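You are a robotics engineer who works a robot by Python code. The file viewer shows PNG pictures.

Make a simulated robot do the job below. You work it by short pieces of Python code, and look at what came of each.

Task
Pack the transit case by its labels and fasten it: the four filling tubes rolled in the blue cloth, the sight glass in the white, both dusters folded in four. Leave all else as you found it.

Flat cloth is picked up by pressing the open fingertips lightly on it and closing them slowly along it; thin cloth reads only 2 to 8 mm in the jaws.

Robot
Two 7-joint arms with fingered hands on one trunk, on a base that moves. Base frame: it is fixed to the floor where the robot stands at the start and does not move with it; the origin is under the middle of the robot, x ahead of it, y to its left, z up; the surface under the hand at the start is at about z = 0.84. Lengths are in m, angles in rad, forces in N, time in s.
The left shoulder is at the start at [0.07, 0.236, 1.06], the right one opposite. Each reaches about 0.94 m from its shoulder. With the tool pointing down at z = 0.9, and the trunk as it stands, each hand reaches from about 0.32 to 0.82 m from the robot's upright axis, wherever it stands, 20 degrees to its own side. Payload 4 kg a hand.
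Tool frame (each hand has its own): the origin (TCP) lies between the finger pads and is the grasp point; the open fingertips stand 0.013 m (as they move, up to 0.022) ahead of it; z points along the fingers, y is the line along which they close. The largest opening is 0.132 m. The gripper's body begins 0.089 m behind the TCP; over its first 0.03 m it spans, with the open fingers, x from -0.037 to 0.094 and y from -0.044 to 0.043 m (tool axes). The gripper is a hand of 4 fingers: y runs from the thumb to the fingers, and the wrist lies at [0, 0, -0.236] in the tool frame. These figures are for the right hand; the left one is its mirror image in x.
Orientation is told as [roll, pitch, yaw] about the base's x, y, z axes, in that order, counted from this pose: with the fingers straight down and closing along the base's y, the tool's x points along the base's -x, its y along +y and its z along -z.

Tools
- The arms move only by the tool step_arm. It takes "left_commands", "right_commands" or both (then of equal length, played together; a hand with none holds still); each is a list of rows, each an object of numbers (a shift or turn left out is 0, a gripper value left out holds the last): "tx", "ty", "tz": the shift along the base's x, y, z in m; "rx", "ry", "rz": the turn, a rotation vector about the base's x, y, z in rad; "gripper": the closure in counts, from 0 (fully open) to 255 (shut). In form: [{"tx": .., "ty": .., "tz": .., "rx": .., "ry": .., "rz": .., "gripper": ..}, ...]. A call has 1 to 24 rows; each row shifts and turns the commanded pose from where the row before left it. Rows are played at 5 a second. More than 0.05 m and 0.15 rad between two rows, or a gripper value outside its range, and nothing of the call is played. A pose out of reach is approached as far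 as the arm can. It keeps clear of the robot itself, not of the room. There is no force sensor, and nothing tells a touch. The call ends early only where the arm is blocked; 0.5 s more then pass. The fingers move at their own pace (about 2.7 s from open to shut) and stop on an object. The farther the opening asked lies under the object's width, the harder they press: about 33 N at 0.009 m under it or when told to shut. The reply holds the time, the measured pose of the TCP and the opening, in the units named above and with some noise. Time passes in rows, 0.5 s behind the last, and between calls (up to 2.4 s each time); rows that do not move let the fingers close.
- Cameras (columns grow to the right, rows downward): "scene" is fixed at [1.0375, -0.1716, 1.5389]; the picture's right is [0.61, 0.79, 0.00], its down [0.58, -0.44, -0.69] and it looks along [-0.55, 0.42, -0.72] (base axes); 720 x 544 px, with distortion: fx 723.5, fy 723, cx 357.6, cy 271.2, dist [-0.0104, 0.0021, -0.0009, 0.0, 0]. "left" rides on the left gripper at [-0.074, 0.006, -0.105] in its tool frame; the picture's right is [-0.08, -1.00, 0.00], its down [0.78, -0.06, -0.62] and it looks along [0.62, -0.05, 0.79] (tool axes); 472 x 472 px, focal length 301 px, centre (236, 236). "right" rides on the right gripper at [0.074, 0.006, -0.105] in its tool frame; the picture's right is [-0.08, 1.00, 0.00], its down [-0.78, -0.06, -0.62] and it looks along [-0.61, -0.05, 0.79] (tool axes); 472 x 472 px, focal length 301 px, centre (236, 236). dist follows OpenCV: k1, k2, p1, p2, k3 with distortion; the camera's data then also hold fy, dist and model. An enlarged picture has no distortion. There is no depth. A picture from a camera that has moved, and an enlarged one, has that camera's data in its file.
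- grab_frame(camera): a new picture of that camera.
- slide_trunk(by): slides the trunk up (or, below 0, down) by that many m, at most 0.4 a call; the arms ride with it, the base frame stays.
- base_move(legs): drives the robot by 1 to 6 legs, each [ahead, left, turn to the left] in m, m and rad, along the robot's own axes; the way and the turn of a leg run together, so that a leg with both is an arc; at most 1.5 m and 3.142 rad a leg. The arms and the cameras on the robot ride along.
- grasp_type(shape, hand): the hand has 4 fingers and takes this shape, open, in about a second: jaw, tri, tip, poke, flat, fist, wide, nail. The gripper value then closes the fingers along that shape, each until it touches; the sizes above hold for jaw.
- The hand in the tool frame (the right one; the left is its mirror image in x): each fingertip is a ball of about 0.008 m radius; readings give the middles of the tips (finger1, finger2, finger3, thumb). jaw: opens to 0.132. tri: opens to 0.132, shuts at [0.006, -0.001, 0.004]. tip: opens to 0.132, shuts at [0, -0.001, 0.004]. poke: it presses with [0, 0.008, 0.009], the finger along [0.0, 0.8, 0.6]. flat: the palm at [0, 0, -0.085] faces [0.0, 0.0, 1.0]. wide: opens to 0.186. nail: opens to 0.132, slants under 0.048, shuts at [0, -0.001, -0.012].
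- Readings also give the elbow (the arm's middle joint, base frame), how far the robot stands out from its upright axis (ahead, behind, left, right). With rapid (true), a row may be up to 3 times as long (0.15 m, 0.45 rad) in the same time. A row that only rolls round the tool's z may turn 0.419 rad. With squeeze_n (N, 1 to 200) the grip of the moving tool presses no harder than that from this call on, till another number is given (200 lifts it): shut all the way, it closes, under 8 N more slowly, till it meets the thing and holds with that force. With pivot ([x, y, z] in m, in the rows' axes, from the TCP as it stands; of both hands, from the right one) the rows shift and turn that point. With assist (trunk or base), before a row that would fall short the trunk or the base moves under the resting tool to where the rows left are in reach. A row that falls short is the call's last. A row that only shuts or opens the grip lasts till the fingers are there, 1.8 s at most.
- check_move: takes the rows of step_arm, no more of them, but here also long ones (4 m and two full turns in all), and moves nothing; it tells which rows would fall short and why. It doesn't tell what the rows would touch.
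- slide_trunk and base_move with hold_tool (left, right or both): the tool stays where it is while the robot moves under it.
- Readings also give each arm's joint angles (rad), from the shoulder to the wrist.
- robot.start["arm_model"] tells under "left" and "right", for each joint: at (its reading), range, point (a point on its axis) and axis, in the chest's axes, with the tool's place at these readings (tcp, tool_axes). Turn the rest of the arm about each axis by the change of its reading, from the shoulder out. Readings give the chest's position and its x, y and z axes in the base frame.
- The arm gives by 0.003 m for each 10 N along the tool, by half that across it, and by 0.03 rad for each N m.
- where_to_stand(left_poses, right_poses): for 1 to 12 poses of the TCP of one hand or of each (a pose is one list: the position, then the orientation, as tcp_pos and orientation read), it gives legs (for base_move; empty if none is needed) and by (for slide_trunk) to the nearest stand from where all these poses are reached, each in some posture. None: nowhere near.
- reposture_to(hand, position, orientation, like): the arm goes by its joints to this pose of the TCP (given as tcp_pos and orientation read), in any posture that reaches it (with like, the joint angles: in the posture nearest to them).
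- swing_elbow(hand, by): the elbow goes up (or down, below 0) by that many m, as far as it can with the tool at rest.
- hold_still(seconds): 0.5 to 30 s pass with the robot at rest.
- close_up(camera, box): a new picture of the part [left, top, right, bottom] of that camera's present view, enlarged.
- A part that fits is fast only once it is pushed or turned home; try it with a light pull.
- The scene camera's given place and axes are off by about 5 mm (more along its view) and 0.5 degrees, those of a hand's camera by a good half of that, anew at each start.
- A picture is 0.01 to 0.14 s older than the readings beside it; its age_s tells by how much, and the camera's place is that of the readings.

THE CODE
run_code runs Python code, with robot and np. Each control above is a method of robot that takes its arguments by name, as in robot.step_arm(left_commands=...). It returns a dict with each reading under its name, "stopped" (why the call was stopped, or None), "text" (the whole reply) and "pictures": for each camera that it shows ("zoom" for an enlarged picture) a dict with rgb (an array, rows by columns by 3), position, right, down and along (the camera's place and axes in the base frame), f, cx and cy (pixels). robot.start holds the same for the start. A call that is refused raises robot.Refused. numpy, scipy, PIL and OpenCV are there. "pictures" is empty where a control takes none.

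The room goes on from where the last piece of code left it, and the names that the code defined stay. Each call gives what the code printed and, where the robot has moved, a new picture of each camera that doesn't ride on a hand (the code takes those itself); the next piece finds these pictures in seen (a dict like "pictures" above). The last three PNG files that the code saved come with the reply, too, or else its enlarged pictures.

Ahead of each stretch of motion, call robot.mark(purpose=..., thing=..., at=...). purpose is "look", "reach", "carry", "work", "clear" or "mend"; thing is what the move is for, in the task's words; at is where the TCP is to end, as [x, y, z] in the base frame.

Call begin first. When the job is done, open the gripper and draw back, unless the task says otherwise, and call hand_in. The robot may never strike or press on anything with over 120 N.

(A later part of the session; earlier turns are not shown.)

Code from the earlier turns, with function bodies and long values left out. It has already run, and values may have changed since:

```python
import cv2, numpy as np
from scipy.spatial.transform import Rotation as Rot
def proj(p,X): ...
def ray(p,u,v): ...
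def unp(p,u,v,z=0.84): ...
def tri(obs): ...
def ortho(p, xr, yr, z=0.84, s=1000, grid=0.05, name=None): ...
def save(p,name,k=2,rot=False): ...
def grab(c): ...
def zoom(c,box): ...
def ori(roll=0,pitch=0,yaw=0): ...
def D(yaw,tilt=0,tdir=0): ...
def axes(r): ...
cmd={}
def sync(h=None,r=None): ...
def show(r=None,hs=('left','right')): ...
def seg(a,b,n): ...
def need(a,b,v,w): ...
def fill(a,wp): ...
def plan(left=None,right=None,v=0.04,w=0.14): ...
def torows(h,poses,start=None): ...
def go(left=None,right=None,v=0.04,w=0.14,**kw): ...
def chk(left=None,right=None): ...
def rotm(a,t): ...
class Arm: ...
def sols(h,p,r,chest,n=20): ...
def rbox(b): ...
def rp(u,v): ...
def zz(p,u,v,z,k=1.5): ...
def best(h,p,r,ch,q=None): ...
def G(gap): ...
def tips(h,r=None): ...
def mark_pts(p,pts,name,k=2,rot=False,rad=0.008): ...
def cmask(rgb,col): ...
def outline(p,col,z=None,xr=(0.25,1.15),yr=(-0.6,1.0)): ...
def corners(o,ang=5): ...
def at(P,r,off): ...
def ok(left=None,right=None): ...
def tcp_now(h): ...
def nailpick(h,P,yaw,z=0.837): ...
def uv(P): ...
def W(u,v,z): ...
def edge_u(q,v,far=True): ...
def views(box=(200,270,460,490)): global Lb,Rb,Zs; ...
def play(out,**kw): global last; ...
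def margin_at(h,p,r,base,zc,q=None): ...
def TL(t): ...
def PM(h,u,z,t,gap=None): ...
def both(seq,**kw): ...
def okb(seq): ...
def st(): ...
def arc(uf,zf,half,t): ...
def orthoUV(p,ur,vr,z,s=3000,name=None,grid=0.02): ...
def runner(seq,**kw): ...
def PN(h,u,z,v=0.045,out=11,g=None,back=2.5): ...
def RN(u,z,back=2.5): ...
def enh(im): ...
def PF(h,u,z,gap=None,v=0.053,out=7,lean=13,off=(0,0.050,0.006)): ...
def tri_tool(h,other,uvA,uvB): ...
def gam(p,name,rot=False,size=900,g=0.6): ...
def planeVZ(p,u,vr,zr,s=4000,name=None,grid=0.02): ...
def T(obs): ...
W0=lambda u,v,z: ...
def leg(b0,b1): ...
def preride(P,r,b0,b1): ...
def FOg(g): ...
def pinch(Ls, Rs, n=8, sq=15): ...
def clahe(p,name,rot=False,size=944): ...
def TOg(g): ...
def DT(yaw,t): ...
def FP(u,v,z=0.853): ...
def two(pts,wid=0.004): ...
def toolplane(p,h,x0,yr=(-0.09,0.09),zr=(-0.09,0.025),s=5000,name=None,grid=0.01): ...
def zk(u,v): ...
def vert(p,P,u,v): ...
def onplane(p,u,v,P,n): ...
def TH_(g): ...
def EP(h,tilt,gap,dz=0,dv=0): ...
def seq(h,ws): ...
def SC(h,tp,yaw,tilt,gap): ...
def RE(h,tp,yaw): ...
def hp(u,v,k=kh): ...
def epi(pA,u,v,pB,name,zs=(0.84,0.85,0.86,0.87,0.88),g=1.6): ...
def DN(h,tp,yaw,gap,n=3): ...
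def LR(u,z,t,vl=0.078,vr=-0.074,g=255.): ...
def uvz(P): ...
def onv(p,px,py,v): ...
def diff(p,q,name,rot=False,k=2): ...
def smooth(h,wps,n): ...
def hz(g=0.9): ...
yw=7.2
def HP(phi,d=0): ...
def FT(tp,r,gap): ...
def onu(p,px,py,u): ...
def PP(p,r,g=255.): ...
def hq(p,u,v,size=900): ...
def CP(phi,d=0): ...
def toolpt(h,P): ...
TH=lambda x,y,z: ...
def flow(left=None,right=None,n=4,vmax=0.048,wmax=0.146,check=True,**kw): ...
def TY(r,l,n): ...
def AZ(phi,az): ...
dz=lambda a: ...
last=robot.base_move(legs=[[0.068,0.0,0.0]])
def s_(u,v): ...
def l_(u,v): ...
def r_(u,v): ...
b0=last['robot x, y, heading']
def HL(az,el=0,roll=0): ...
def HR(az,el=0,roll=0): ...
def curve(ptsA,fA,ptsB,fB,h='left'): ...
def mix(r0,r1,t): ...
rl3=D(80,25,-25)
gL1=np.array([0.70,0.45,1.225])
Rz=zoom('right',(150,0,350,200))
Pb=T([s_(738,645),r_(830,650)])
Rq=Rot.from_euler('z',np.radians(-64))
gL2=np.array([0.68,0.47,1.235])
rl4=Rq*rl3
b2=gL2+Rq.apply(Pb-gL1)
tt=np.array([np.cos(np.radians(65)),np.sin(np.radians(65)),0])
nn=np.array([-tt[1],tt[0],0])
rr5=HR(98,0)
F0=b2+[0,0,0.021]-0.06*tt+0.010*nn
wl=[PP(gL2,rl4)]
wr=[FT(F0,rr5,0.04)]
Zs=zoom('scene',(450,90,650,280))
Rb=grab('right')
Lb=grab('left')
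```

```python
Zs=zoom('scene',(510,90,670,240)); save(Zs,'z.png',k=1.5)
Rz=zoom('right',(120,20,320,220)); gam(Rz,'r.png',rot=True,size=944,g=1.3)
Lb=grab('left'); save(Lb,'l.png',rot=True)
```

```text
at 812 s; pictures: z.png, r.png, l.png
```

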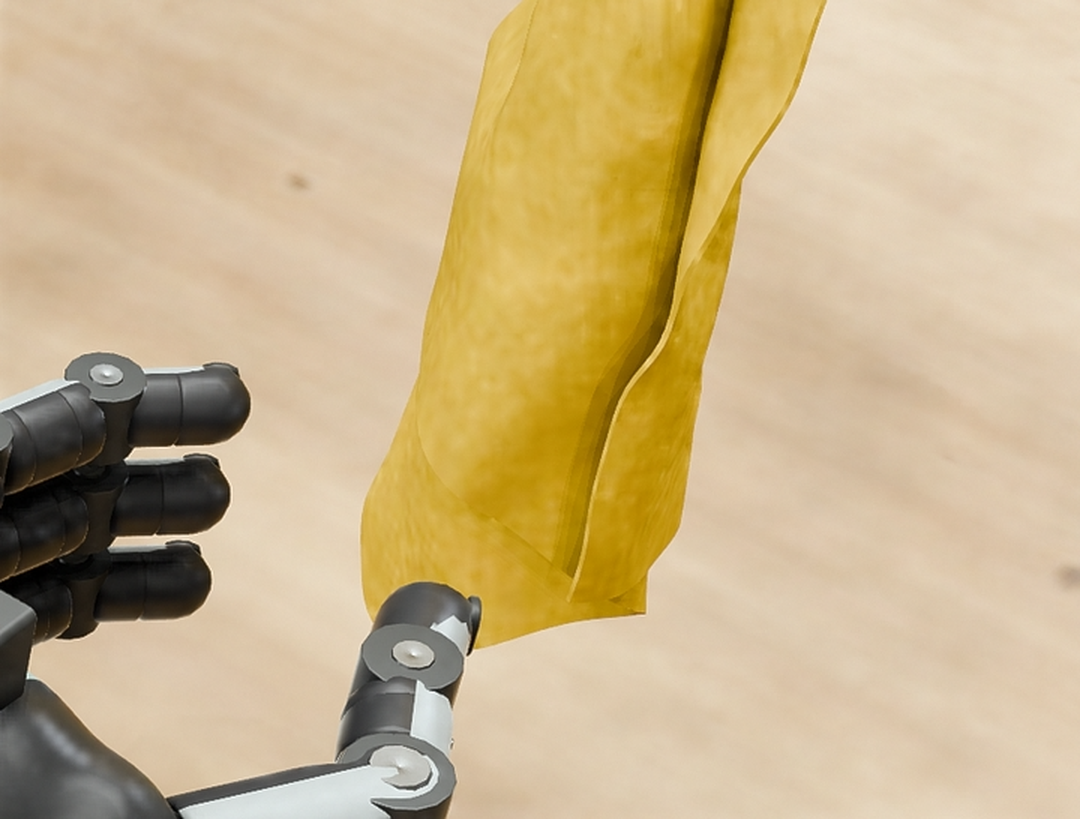

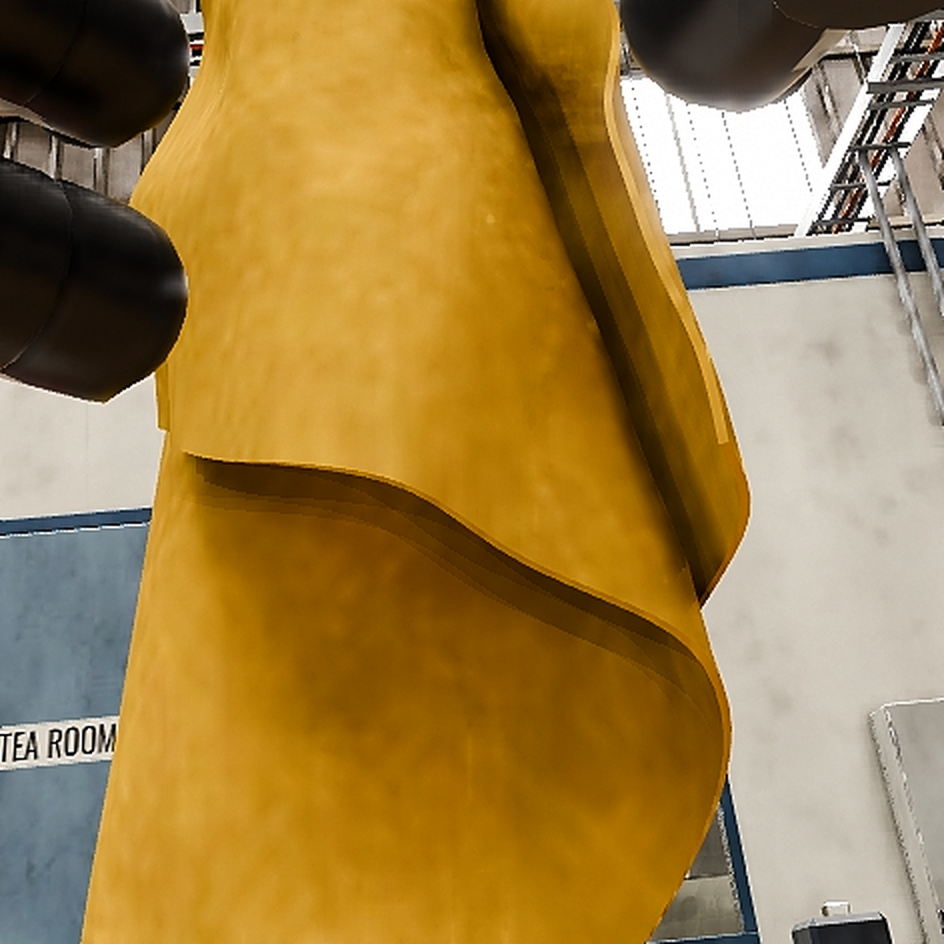

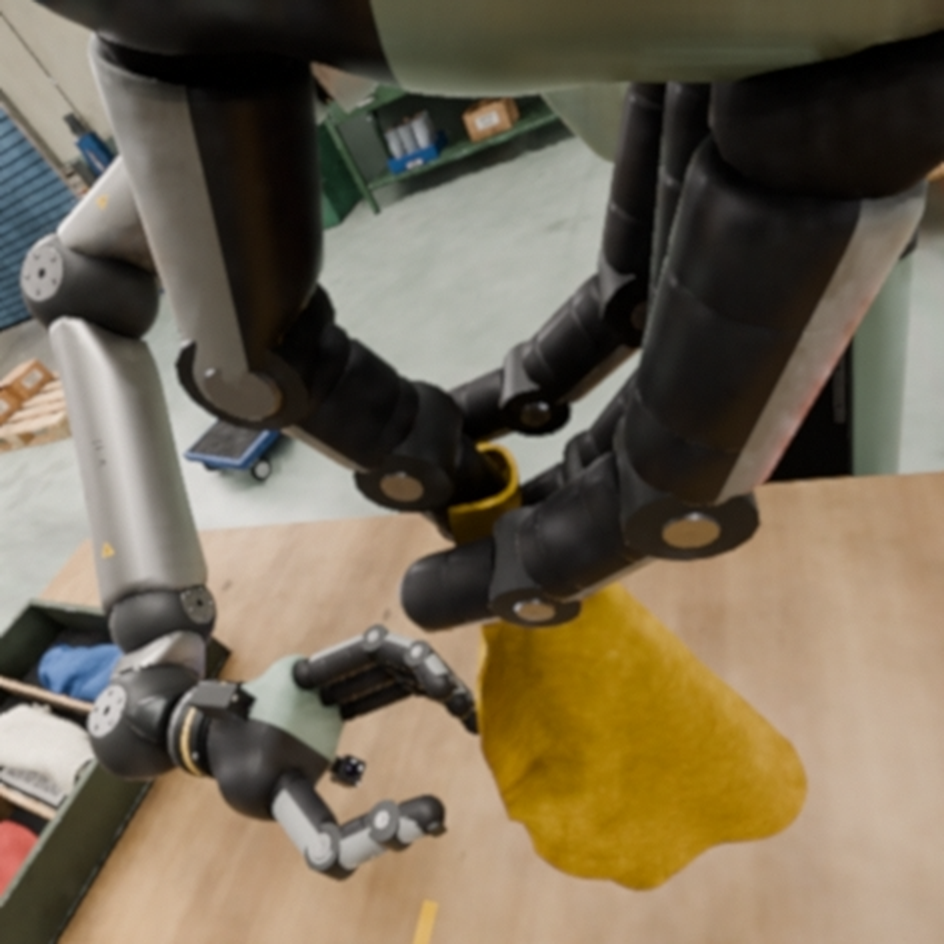

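```python
print('b'); Pb2=T([s_(570,600),r_(722,443)]); print(toolpt('right',Pb2))
print('edge b-c'); _=curve([(705,350),(675,280),(640,195),(612,120)],r_,[(570,600),(582,560),(598,470),(622,400),(660,345),(682,270),(740,185),(790,100)],s_,'right')
print('edge b-a'); _=curve([(738,460),(748,500),(742,540),(720,580),(703,603)],r_,[(570,600),(605,600),(635,585),(660,555),(680,525),(686,470)],s_,'right')
print('funnel edge'); _=curve([(200,456),(330,468),(430,500),(520,560),(620,605),(700,660),(728,740)],r_,[(415,400),(425,455),(450,490),(500,522),(545,560),(575,582),(610,600),(645,612),(646,575)],s_,'right')
print(tips('right'))
```

```text
b
[0.7109 0.4153 1.0058] [ 0.3724 -0.5873] [0.0018 0.0018]
[ 0.024  -0.0344  0.0572]
edge b-c
(705, 350) [573. 592.] [0.7123 0.4099 1.0138] tool [ 0.016  -0.035   0.0518] 0.0
(675, 280) [585. 546.] [0.7107 0.4121 1.0235] tool [ 0.0063 -0.0337  0.0542] 0.0001
(640, 195) [594. 494.] [0.7087 0.4128 1.0354] tool [-0.0056 -0.0319  0.0552] 0.0001
(612, 120) [608. 441.] [0.7073 0.4144 1.0473] tool [-0.0175 -0.0307  0.057 ] 0.0
edge b-a
(738, 460) [635. 585.] [0.7151 0.4289 1.0071] tool [ 0.0228 -0.0404  0.0702] 0.0004
(748, 500) [635. 585.] [0.7146 0.432  1.0038] tool [ 0.0261 -0.0402  0.0733] 0.0017
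(742, 540) [635. 585.] [0.713  0.4356 1.0004] tool [ 0.0295 -0.0391  0.0771] 0.002
(720, 580) [635. 585.] [0.7102 0.4398 0.9969] tool [ 0.033  -0.0369  0.0817] 0.0015
(703, 603) [635. 585.] [0.7083 0.4425 0.9948] tool [ 0.0351 -0.0354  0.0845] 0.001
funnel edge
(200, 456) [415. 400.] [0.65   0.4307 1.0153] tool [0.0146 0.024  0.0806] 0.0016
(330, 468) [436. 470.] [0.6665 0.4223 1.0098] tool [0.0201 0.0088 0.0701] 0.0001
(430, 500) [482. 510.] [0.6781 0.4247 1.0053] tool [ 0.0246 -0.0031  0.0709] 0.0
(520, 560) [528. 546.] [0.6877 0.4306 0.9989] tool [ 0.031  -0.0134  0.0754] 0.0
(620, 605) [579. 584.] [0.6989 0.4352 0.9936] tool [ 0.0363 -0.0251  0.0786] 0.0001
(700, 660) [645. 598.] [0.7078 0.4478 0.989 ] tool [ 0.0409 -0.0356  0.0899] 0.0
(728, 740) [645. 612.] [0.7082 0.4517 0.9815] tool [ 0.0484 -0.0365  0.0936] 0.0017
[[0.6562 0.3554 1.0061]
 [0.657  0.3552 1.03  ]
 [0.6562 0.3555 1.0532]
 [0.7128 0.3609 1.0298]]
at 812 s; pictures: none, as the robot has not moved
```

```python
F1=np.array([0.7018,0.4295,1.0255])
wr=[FT((0.692,0.398,1.026),rr5,0.032),FT(F1,rr5,0.028)]
robot.mark(purpose='reach',thing='yellow duster second corner',at=[float(x) for x in wr[-1][0]])
flow(None,wr,n=7)
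show(hs=('right',)); print(tips('right'))
Zs=zoom('scene',(530,110,670,240)); save(Zs,'z.png',k=1.5)
Rz=zoom('right',(130,110,330,310)); gam(Rz,'r.png',rot=True,size=944,g=0.8)
Lb=grab('left'); save(Lb,'l.png',rot=True)
```

```text
t 813.4 stopped None
  right [0.7227 0.4278 1.0288] [167.9 -89.8 -70.4] gap 0.0279 err [-0.0016  0.0002  0.0033] q [1.194, 0.747, -1.923, 1.262, 0.471, 1.136, -0.211]
[[0.7002 0.4299 1.0054]
 [0.7002 0.4309 1.0285]
 [0.7004 0.4302 1.051 ]
 [0.7459 0.4341 1.0289]]
at 814 s; pictures: scene, z.png, r.png, l.png
```

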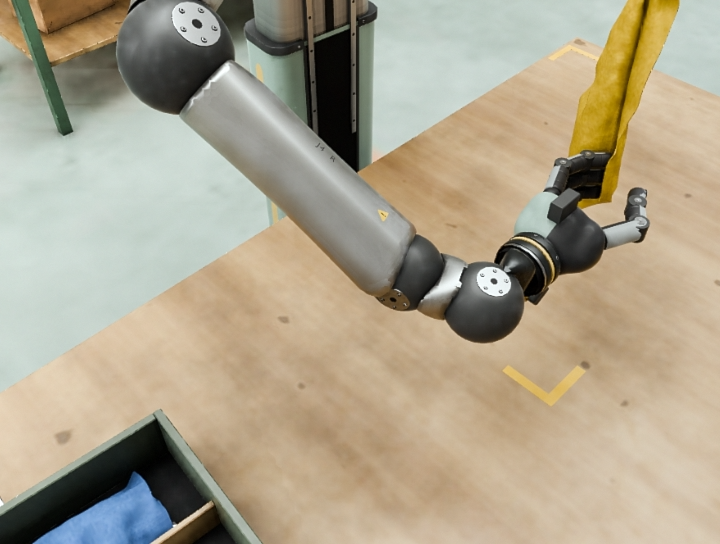

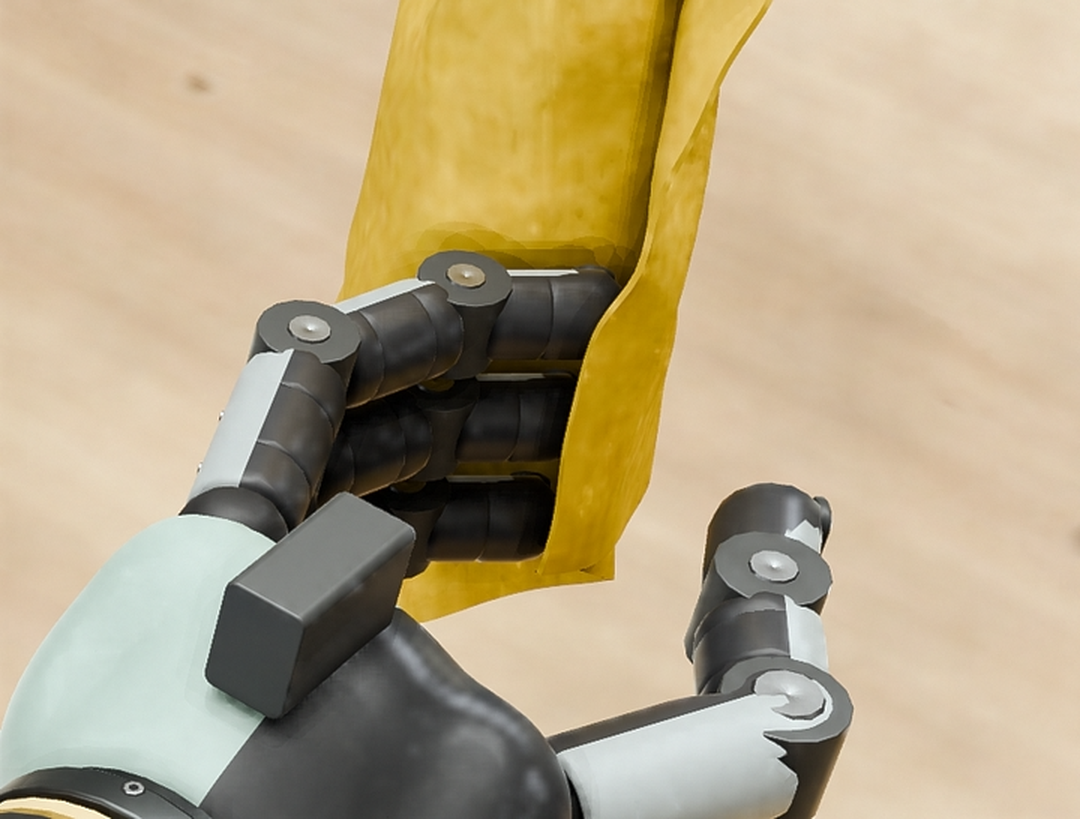

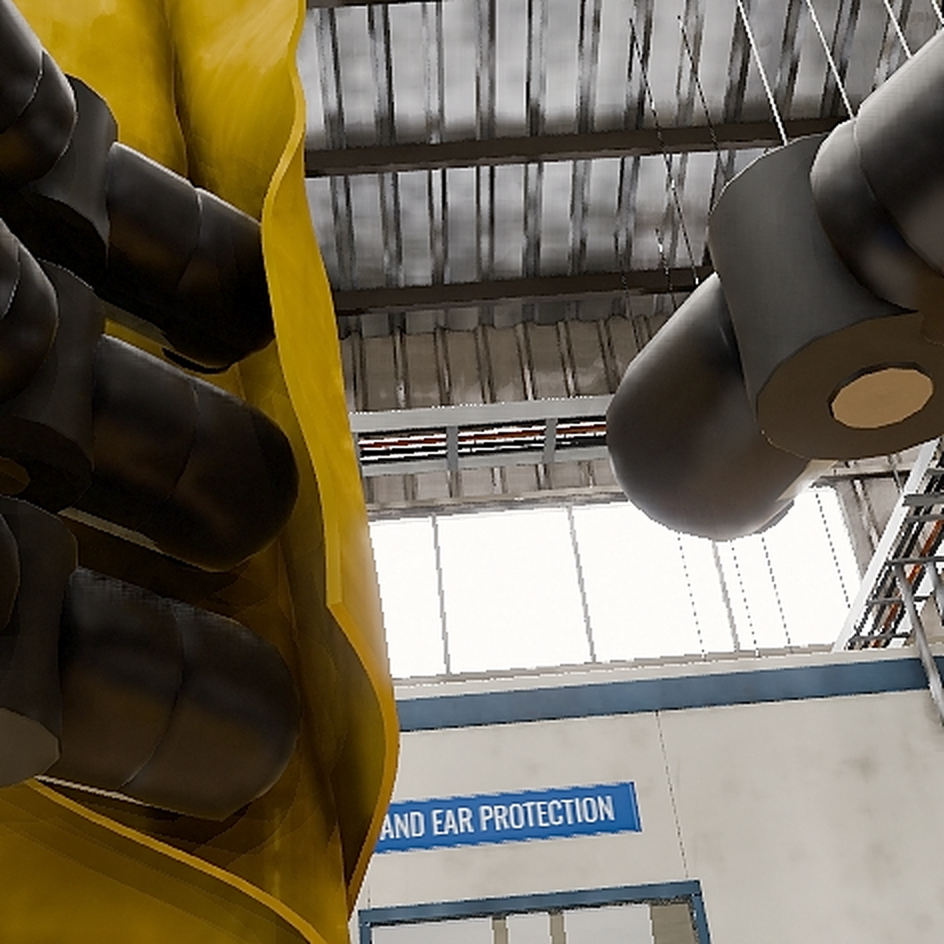

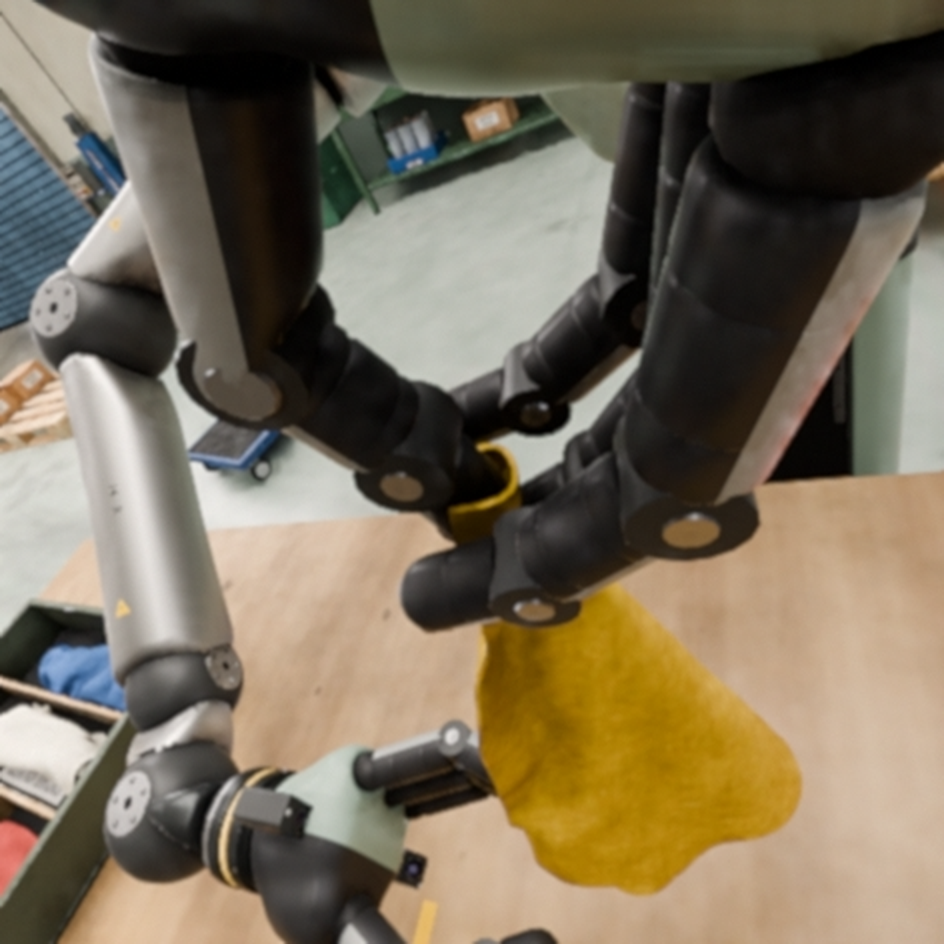

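```python
F2=F1+np.array([0.003,0.002,-0.002])
e=FT(F2,rr5,0.0)
robot.mark(purpose='reach',thing='yellow duster second corner',at=[float(x) for x in e[0]])
pinch(None,(e[0],rr5),n=4,sq=15)
show(hs=('right',))
Zs=zoom('scene',(530,110,670,240)); save(Zs,'z.png',k=1.5)
Rz=zoom('right',(130,110,330,310)); gam(Rz,'r.png',rot=True,size=944,g=0.8)
```

```text
t 815.3 stopped None
  right [0.7141 0.4254 1.0257] [171.5 -89.7 -73.9] gap 0.0001 err [ 0.0007 -0.0023  0.0022] q [1.201, 0.77, -1.946, 1.307, 0.473, 1.117, -0.232]
at 816 s; pictures: scene, z.png, r.png
```

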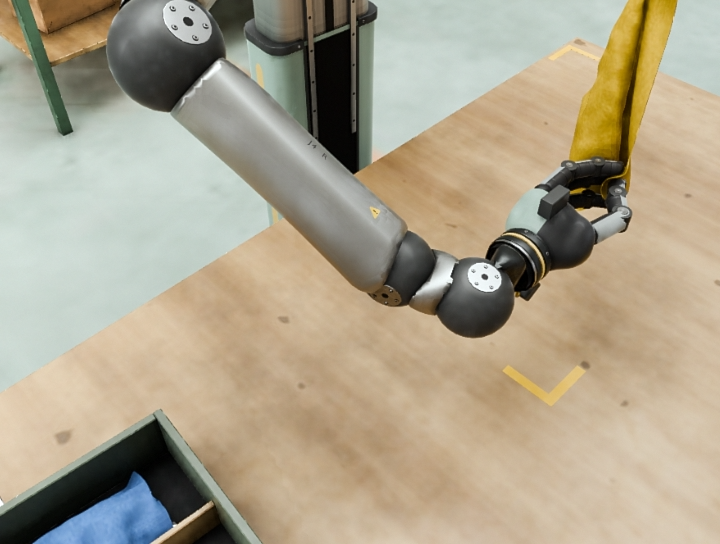

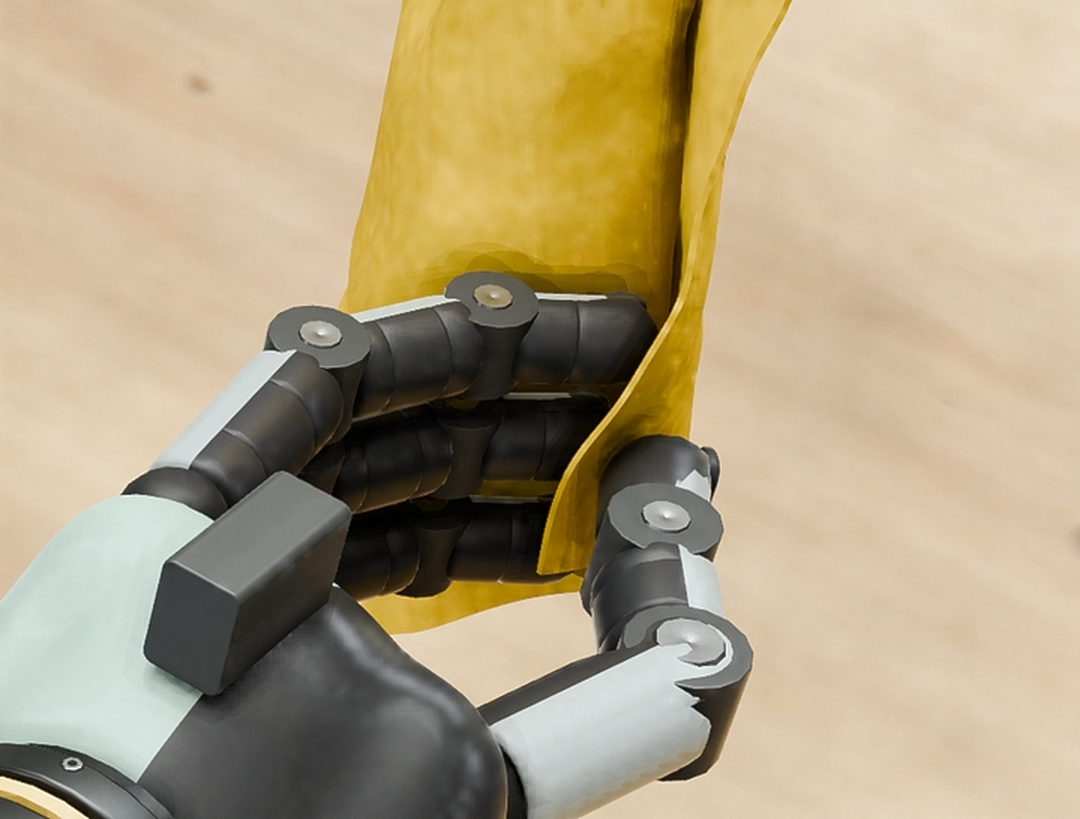

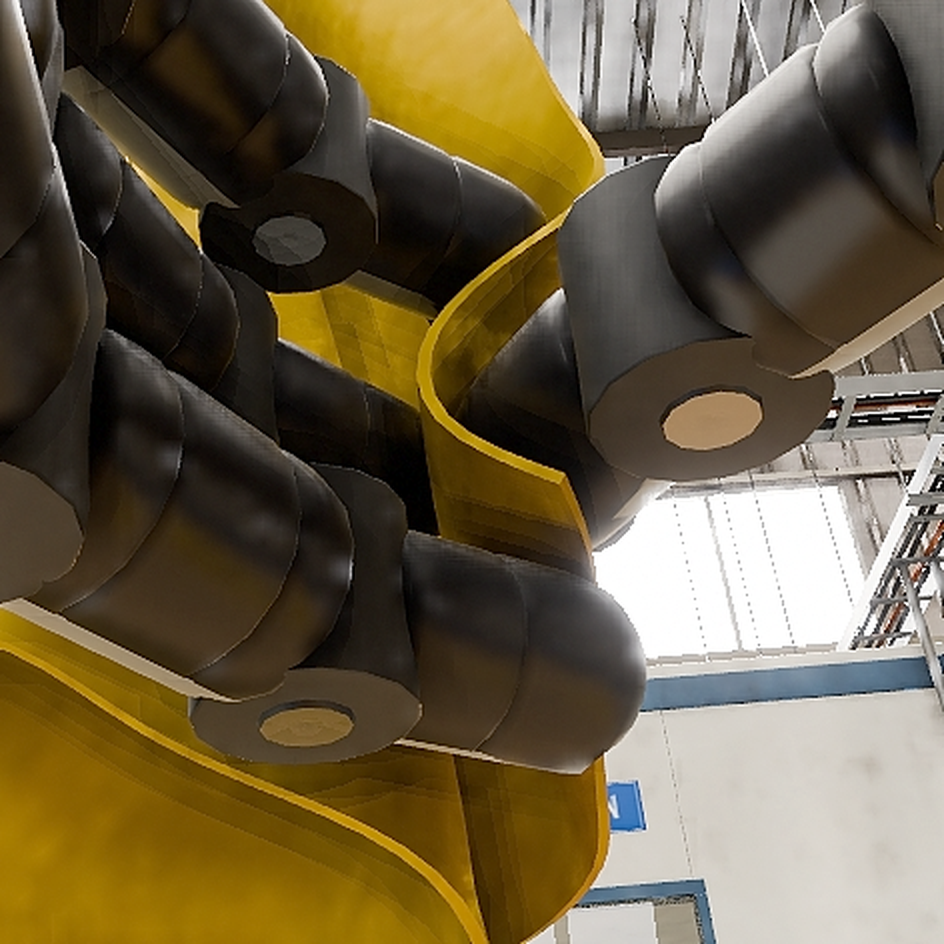

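```python
gR2=cmd['right'][0]+axes(rr5)@np.array([0,0,0.004]); gL2=cmd['left'][0]+axes(rl4)@np.array([0,0,0.004]); print(np.linalg.norm(gL2-gR2))
rl5=D(-80,58,-80); rr6=D(90,22,80)
gL3=np.array([0.68,0.50,1.14]); gR3=np.array([0.68,0.292,1.14])
wl=[];wr=[]
d0=gR2-gL2; d1=gR3-gL3
for t in (0.25,0.5,0.75,1.0):
    gl=gL2+(gL3-gL2)*t; d=d0*(1-t)+d1*t; d=d/np.linalg.norm(d)*0.208
    wl.append(PP(gl,mix(rl4,rl5,t))); wr.append(PP(gl+d,mix(rr5,rr6,t)))
    print(gl.round(3),(gl+d).round(3))
print(ok(wl,wr),margin_at('left',gL3,rl5,b0,1.33,np.array(last['left_joint angles'])),margin_at('right',gR3,rr6,b0,1.33,np.array(last['right_joint angles'])))
```

```text
0.21745091714358433
[0.68  0.478 1.211] [0.709 0.384 1.028]
[0.68  0.485 1.188] [0.701 0.328 1.053]
[0.68  0.492 1.164] [0.69  0.295 1.101]
[0.68 0.5  1.14] [0.68  0.292 1.14 ]
left hand would fall short: row 4 (row 4: joint 3, 7 at its end (1 is at the shoulder); short by 0.004 m and 0.052 rad; another posture of the arm rea (array([ 2.2035,  0.5939, -2.5656,  1.9909,  0.2072,  0.3   , -3.002 ]), np.float64(-0.01195940461598017)) (array([ 2.0568,  0.976 , -1.9029,  1.9063, -1.1855,  0.4357, -0.5268]), np.float64(0.2805586574638126))
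at 816 s; pictures: scene
```

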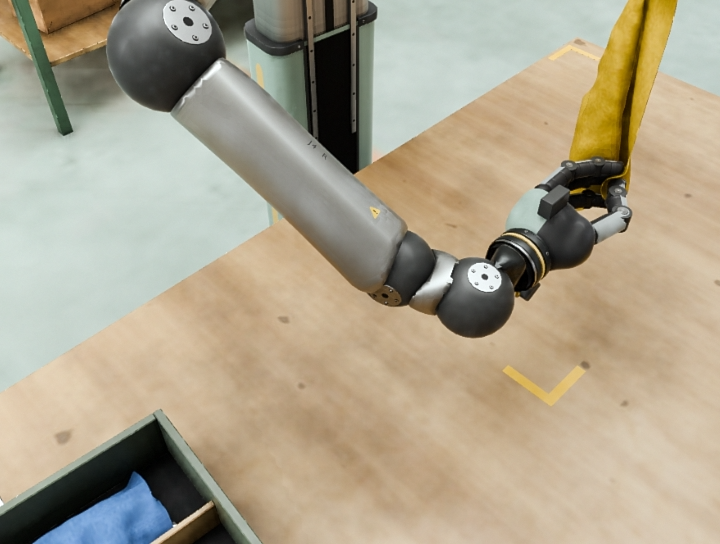

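```python
bw=list(W(-0.40,-0.10,0)[:2])+[np.radians(yw)]
qL=np.array([2.2,0.59,-2.4,1.99,0.2,0.3,-2.6])
for az in (-60,-75,-90):
  for roll in (10,20,30,45):
    r=D(az+roll,58,az); rw=D(az+roll+yw,58,az+yw)
    m=[margin_at('left',gL3,r,b0,1.33,qL)]+[margin_at('left',W(u,0.012,z),rw,bw,1.33,qL) for u,z in((0.2,1.08),(0.1,0.98),(0.05,0.93))]
    print(az,roll,[(round(float(x[1]),2),round(float(x[0][6]),2)) for x in m])
```

```text
-60 10 [(0.15, -2.85), (0.0, -3.0), (-0.05, -3.0), (-0.08, -3.0)]
-60 20 [(0.3, -2.69), (0.05, -2.95), (-0.02, -3.0), (-0.05, -3.0)]
-60 30 [(0.3, -2.52), (0.21, -2.79), (0.0, -3.0), (-0.02, -3.0)]
-60 45 [(0.3, -2.27), (0.46, -2.55), (0.21, -2.79), (0.06, -2.94)]
-75 10 [(0.0, -3.0), (-0.01, -3.0), (-0.07, -3.0), (-0.1, -3.0)]
-75 20 [(0.14, -2.86), (0.0, -3.0), (-0.03, -3.0), (-0.06, -3.0)]
-75 30 [(0.3, -2.7), (0.1, -2.9), (0.0, -3.0), (-0.02, -3.0)]
-75 45 [(0.46, -2.45), (0.32, -2.68), (0.12, -2.88), (0.0, -3.0)]
-90 10 [(0.0, -3.0), (-0.02, -3.0), (-0.08, -3.0), (-0.1, -3.0)]
-90 20 [(0.04, -2.96), (0.0, -3.0), (-0.05, -3.0), (-0.08, -3.0)]
-90 30 [(0.18, -2.82), (0.09, -2.92), (-0.01, -3.0), (-0.04, -3.0)]
-90 45 [(0.4, -2.6), (0.26, -2.75), (0.04, -2.97), (0.0, -3.0)]
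at 816 s; pictures: none, as the robot has not moved
```

```python
for zc in (1.33,1.2,1.1):
  for ub_ in (-0.40,-0.50):
    bw=list(W(ub_,-0.10,0)[:2])+[np.radians(yw)]
    for az,roll,t in ((-65,20,58),(-65,30,58),(-65,30,45)):
        rw=D(az+roll+yw,t,az+yw)
        m=[margin_at('left',W(u,0.012,z),rw,bw,zc,qL) for u,z in((0.2,1.08),(0.1,0.98),(0.05,0.93))]
        m2=[margin_at('right',W(u,-0.2,z),D(90+yw,22,60+yw),bw,zc) for u,z in((0.2,1.08),(0.05,0.93))]
        print(zc,ub_,az,roll,t,[(round(float(x[1]),2),round(float(x[0][6]),2)) for x in m],[round(float(x[1]),2) for x in m2])
rl5=D(-68+20,58,-68)
wl=[];wr=[]
for t in (0.25,0.5,0.75,1.0):
    gl=gL2+(gL3-gL2)*t; d=d0*(1-t)+d1*t; d=d/np.linalg.norm(d)*0.208
    wl.append(PP(gl,mix(rl4,rl5,t))); wr.append(PP(gl+d,mix(rr5,rr6,t)))
print(ok(wl,wr))
robot.mark(purpose='work',thing='yellow duster',at=[float(x) for x in gR3])
flow(wl,wr,n=14)
show()
Zs=zoom('scene',(420,0,720,300)); save(Zs,'z.png',k=1.5)
Rb=grab('right'); save(Rb,'r.png',rot=True); Lb=grab('left'); save(Lb,'l.png',rot=False)
```

```text
1.33 -0.4 -65 20 58 [(0.02, -2.98), (-0.02, -3.0), (-0.05, -3.0)] [0.38, 0.39]
1.33 -0.4 -65 30 58 [(0.17, -2.83), (0.0, -3.0), (-0.02, -3.0)] [0.38, 0.39]
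1.33 -0.4 -65 30 45 [(0.26, -2.74), (0.1, -2.91), (0.0, -3.0)] [0.38, 0.39]
1.33 -0.5 -65 20 58 [(0.15, -2.85), (0.0, -3.0), (-0.01, -3.0)] [0.37, 0.49]
1.33 -0.5 -65 30 58 [(0.27, -2.73), (0.08, -2.92), (0.0, -3.0)] [0.37, 0.49]
1.33 -0.5 -65 30 45 [(0.29, -2.71), (0.15, -2.85), (0.07, -2.93)] [0.37, 0.49]
1.2 -0.4 -65 20 58 [(0.19, -2.82), (0.01, -2.99), (-0.01, -3.0)] [0.31, 0.25]
1.2 -0.4 -65 30 58 [(0.35, -2.65), (0.18, -2.82), (0.04, -2.97)] [0.31, 0.25]
1.2 -0.4 -65 30 45 [(0.4, -2.6), (0.3, -2.65), (0.17, -2.74)] [0.31, 0.25]
1.2 -0.5 -65 20 58 [(0.23, -2.77), (0.05, -2.95), (0.0, -3.0)] [0.3, 0.38]
1.2 -0.5 -65 30 58 [(0.36, -2.64), (0.21, -2.79), (0.11, -2.89)] [0.3, 0.38]
1.2 -0.5 -65 30 45 [(0.37, -2.64), (0.3, -2.71), (0.24, -2.76)] [0.3, 0.38]
1.1 -0.4 -65 20 58 [(0.31, -2.69), (0.24, -2.77), (0.1, -2.86)] [0.26, 0.25]
1.1 -0.4 -65 30 58 [(0.47, -2.53), (0.25, -2.59), (0.1, -2.69)] [0.26, 0.25]
1.1 -0.4 -65 30 45 [(0.47, -2.53), (0.3, -2.48), (0.12, -2.49)] [0.26, 0.25]
1.1 -0.5 -65 20 58 [(0.31, -2.69), (0.19, -2.82), (0.11, -2.89)] [0.28, 0.33]
1.1 -0.5 -65 30 58 [(0.45, -2.56), (0.35, -2.65), (0.28, -2.72)] [0.28, 0.33]
1.1 -0.5 -65 30 45 [(0.42, -2.58), (0.4, -2.6), (0.39, -2.61)] [0.28, 0.33]
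True
t 820.1 stopped None
  left [0.6785 0.505  1.1425] [-28.7 -52.8 -33.4] gap 0.0 err [-0.0002  0.0019  0.0004] q [1.995, 0.871, -2.192, 2.18, -0.171, 0.003, -2.728]
  right [0.6796 0.2904 1.1449] [ -4.1 -21.7  90.8] gap 0.0001 err [-0.0001 -0.0001  0.0012] q [2.253, 0.949, -2.138, 1.955, -1.044, 0.492, -0.468]
at 821 s; pictures: scene, z.png, r.png, l.png
```

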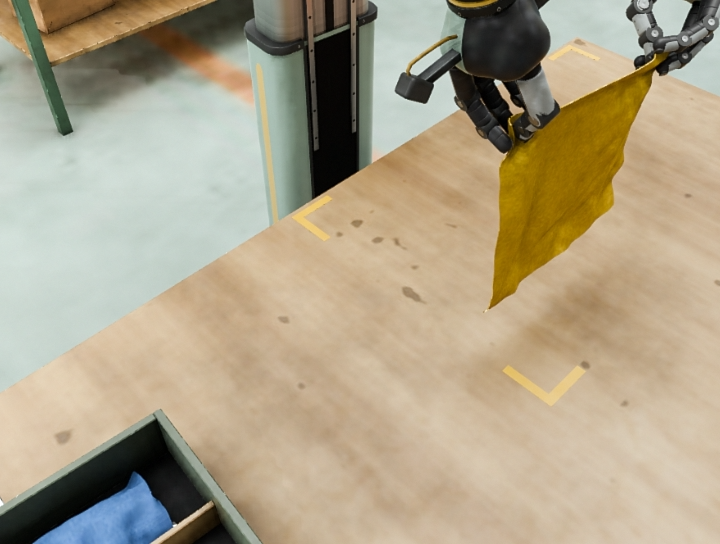

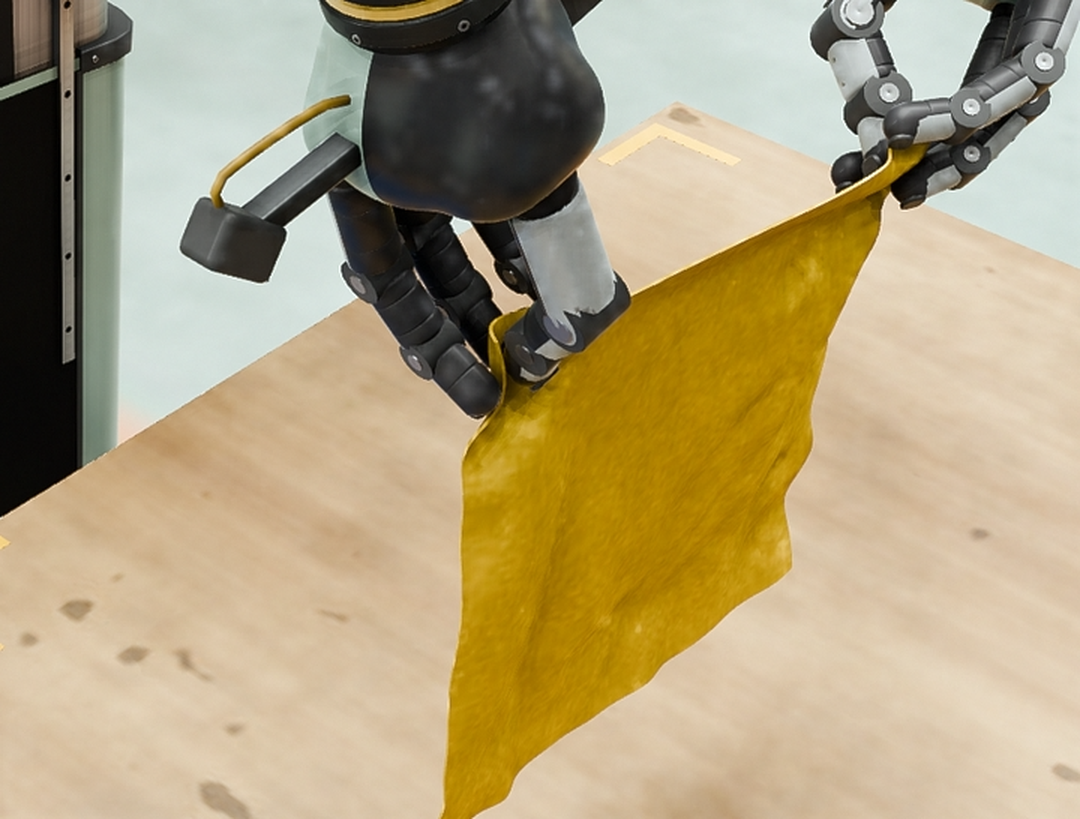

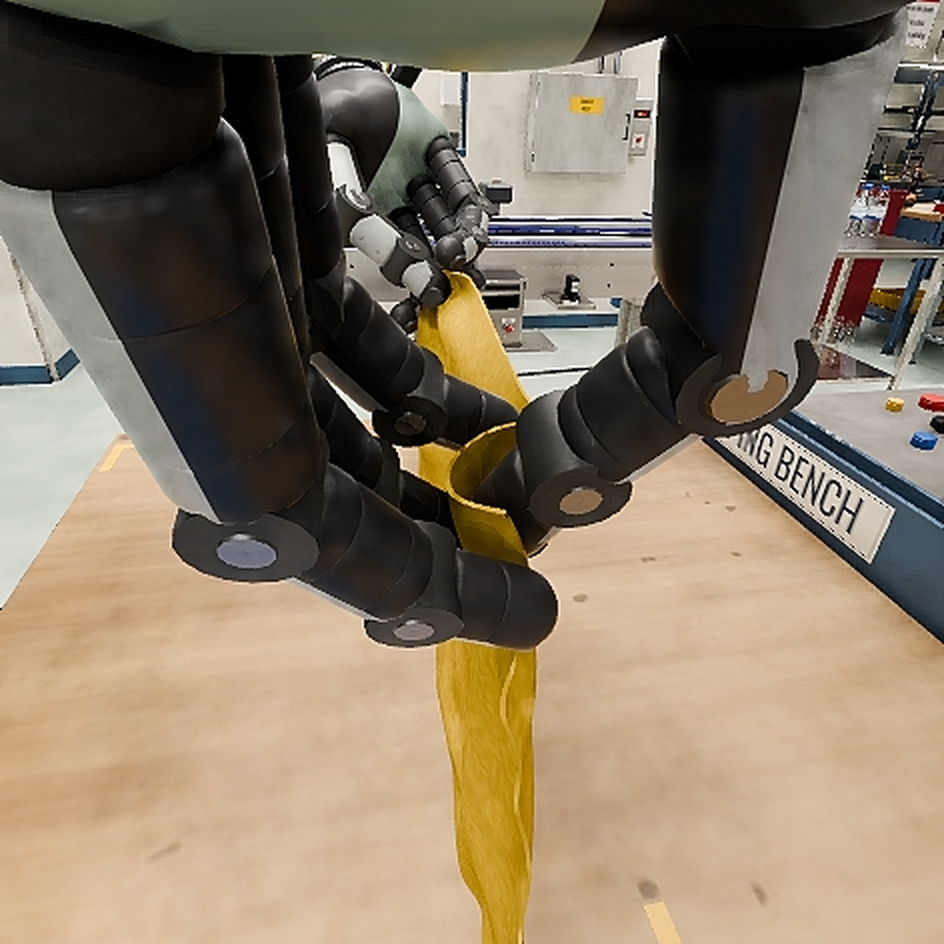

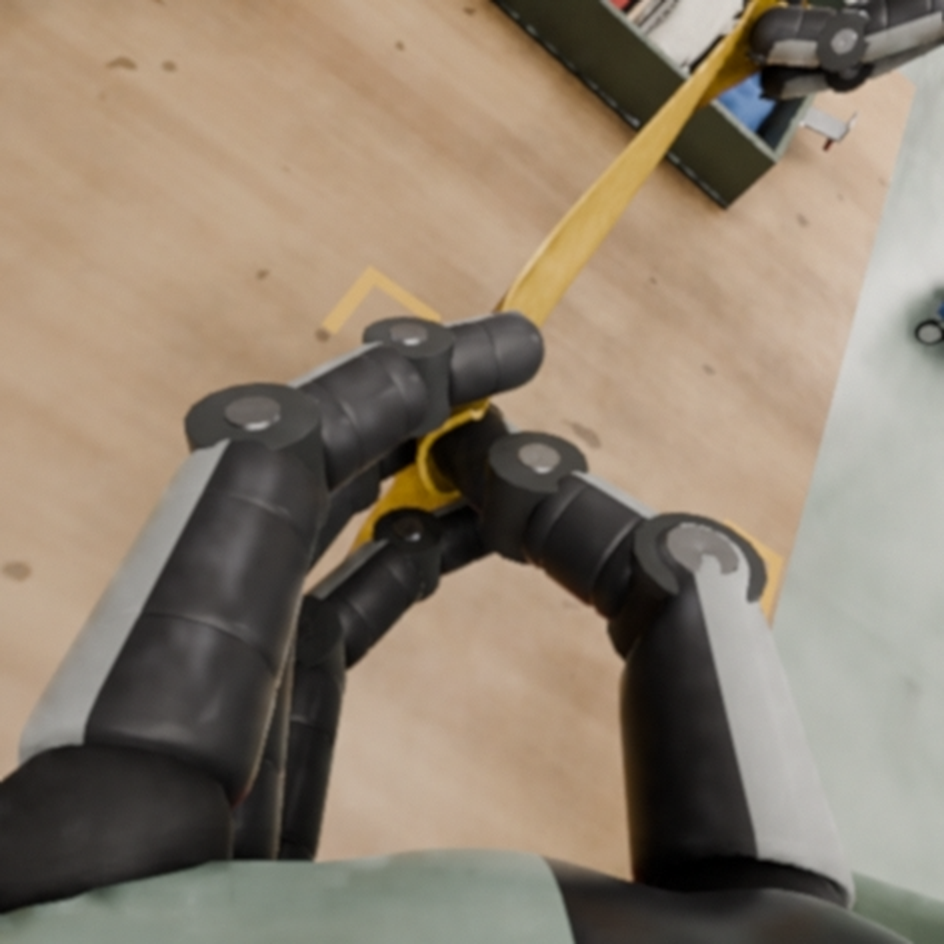

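```python
S=grab('scene')
Zs=zoom('scene',(440,30,720,330)); save(Zs,'z.png',k=1.5)
def onx(p,u,v,x):
    d=ray(p,u,v); return p['position']+d*(x-p['position'][0])/d[0]
for q in [(487,311),(612,206),(622,155),(500,165),(492,270),(560,253)]:
    print(q,onx(S,*q,0.68).round(3),onx(S,*q,0.69).round(3))
print(last['robot x, y, heading'])
```

```text
(487, 311) [0.68  0.299 0.87 ] [0.69  0.286 0.889]
(612, 206) [0.68  0.512 0.926] [0.69  0.493 0.943]
(622, 155) [0.68  0.495 1.014] [0.69  0.477 1.029]
(500, 165) [0.68  0.274 1.104] [0.69  0.262 1.117]
(492, 270) [0.68  0.293 0.946] [0.69  0.28  0.962]
(560, 253) [0.68  0.423 0.895] [0.69  0.406 0.913]
[0.1569, 0.493, 0.025]
at 821 s; pictures: z.png
```

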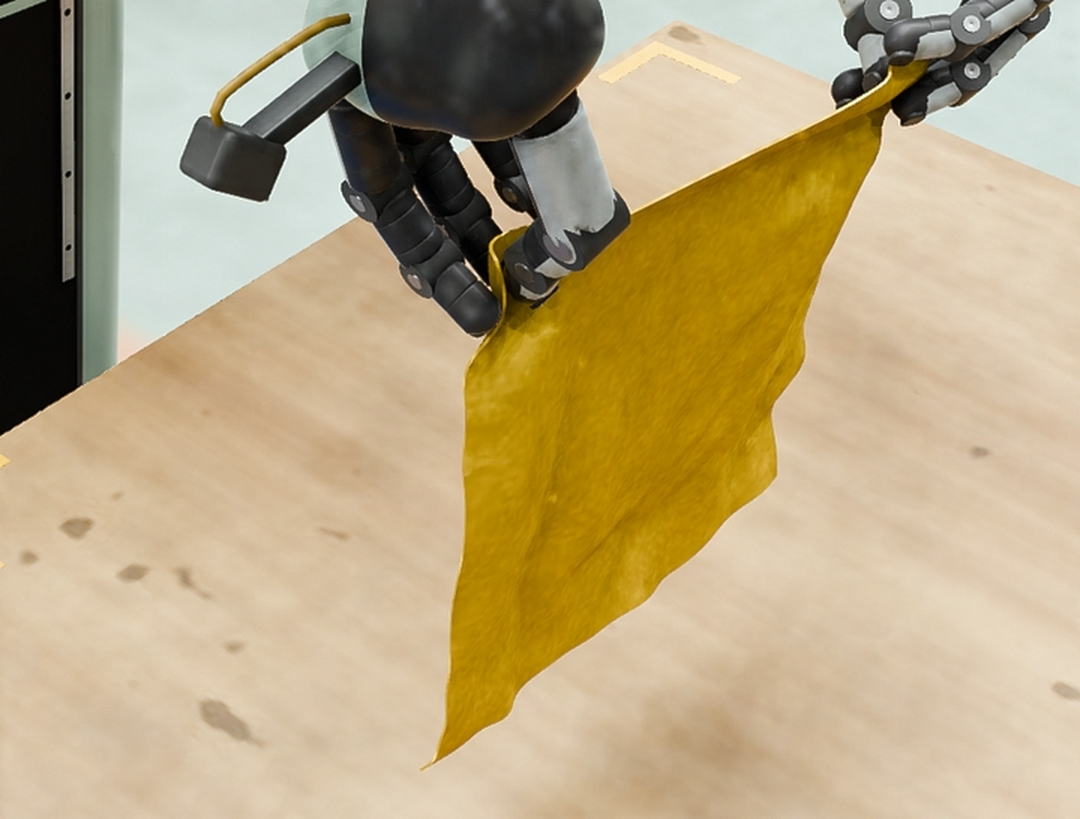

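```python
bw=list(W(-0.43,-0.08,0)[:2])+[np.radians(yw)]
def LW(az,roll,t): return D(az+roll+yw,t,az+yw)
def RW(t,td,d=0): return D(90+yw+d,t,td+yw)
tests=[('left',W(0.225,0.012,1.07),LW(-68,22,58)),('left',W(0.13,0.012,0.99),LW(-65,33,52)),('left',W(0.045,0.012,0.925),LW(-65,45,48)),('left',W(0.19,0.012,0.865),LW(-85,88,40)),
       ('right',W(0.225,-0.2,1.07),RW(22,70)),('right',W(0.045,-0.2,0.925),RW(25,40)),('right',W(0.196,-0.2,0.862),RW(20,160))]
for h,P,r in tests: print(h,round(float(margin_at(h,P,r,bw,1.33,qL if h=='left' else None)[1]),2))
lg=leg(last['robot x, y, heading'],bw); print(lg)
robot.mark(purpose='carry',thing='yellow duster',at=[float(x) for x in W(0.09,-0.19,1.14)])
last=robot.base_move(legs=[lg]); sync(); cmd['left'][2]=255.; cmd['right'][2]=255.
show(); print(last['robot x, y, heading'],uv(np.r_[last['robot x, y, heading'][:2],0]),uvz(cmd['left'][0]),uvz(cmd['right'][0]))
```

```text
left 0.11
left 0.15
left 0.22
left 0.6
right 0.37
right 0.38
right -0.04
[-0.29739184869787044, 0.3324867708199925, 0.10066370614359174]
t 824.6 stopped None
  left [0.3537 0.8611 1.1413] [-28.7 -52.8 -27.4] gap 0.0 err [0. 0. 0.] q [1.995, 0.873, -2.192, 2.182, -0.173, 0.005, -2.728]
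  right [0.3789 0.6472 1.1451] [ -4.  -21.7  96.8] gap 0.0001 err [0. 0. 0.] q [2.251, 0.949, -2.14, 1.953, -1.042, 0.492, -0.469]
[-0.1622, 0.7936, 0.127] [-0.4464 -0.1025] [ 0.0739 -0.1002  1.1413] [ 0.072  -0.3155  1.1451]
at 825 s; pictures: scene
```

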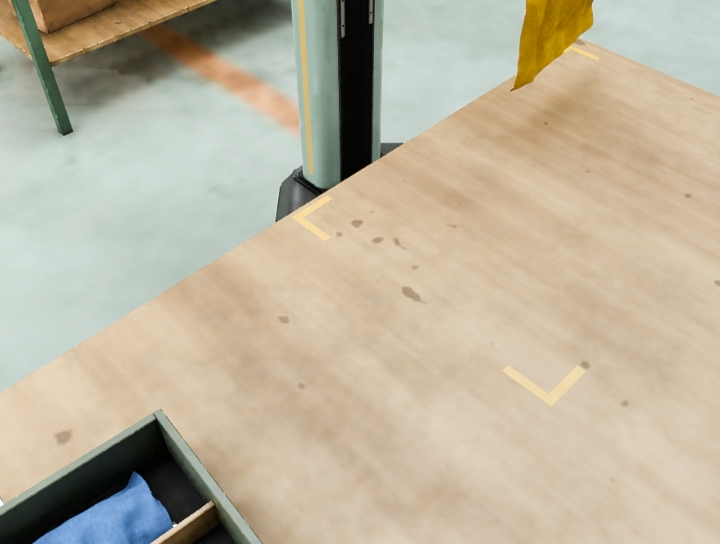

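```python
bn=last['robot x, y, heading']
for t,td in ((15,180),(15,150),(10,180),(0,0)):
    print(t,td,round(float(margin_at('right',W(0.172,-0.2,0.862),RW(t,td),bn,1.33)[1]),2))
vL,vR=0.012,-0.197
wl=[PP(W(0.17,-0.02,1.115),LW(-68,24,57)),PP(W(0.205,vL,1.085),LW(-68,25,56))]
wr=[PP(W(0.17,-0.229,1.115),RW(22,75)),PP(W(0.205,vR,1.085),RW(22,70))]
wl2=[PP(W(0.185,vL,1.06),LW(-68,26,56)),PP(W(0.105,vL,0.99),LW(-65,35,52)),PP(W(0.022,vL,0.928),LW(-65,45,48))]
wr2=[PP(W(0.185,vR,1.06),RW(22,68)),PP(W(0.105,vR,0.99),RW(24,55)),PP(W(0.022,vR,0.928),RW(25,40))]
print(ok(wl+wl2,wr+wr2))
robot.mark(purpose='work',thing='yellow duster',at=[float(x) for x in W(0.022,vR,0.928)])
flow(wl,wr,n=9)
flow(wl2,wr2,n=14)
show()
Zs=zoom('scene',(500,0,720,170)); save(Zs,'z.png',k=1.5)
Rb=grab('right'); save(Rb,'r.png',rot=True); Lb=grab('left'); save(Lb,'l.png',rot=False)
```

```text
15 180 -0.01
15 150 0.24
10 180 0.26
0 0 0.27
True
t 833.0 stopped None
  left [0.2883 0.9673 0.9295] [-38.  -32.   -1.5] gap 0.0 err [ 0.0017 -0.0011 -0.0012] q [1.489, 1.096, -2.185, 2.114, -0.154, -0.094, -2.777]
  right [0.3137 0.7569 0.9319] [-19.7 -15.7  99.9] gap 0.0001 err [ 0.0005 -0.0004  0.0003] q [1.716, 0.686, -2.168, 2.197, -0.728, -0.471, -0.262]
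at 833 s; pictures: scene, z.png, r.png, l.png
```

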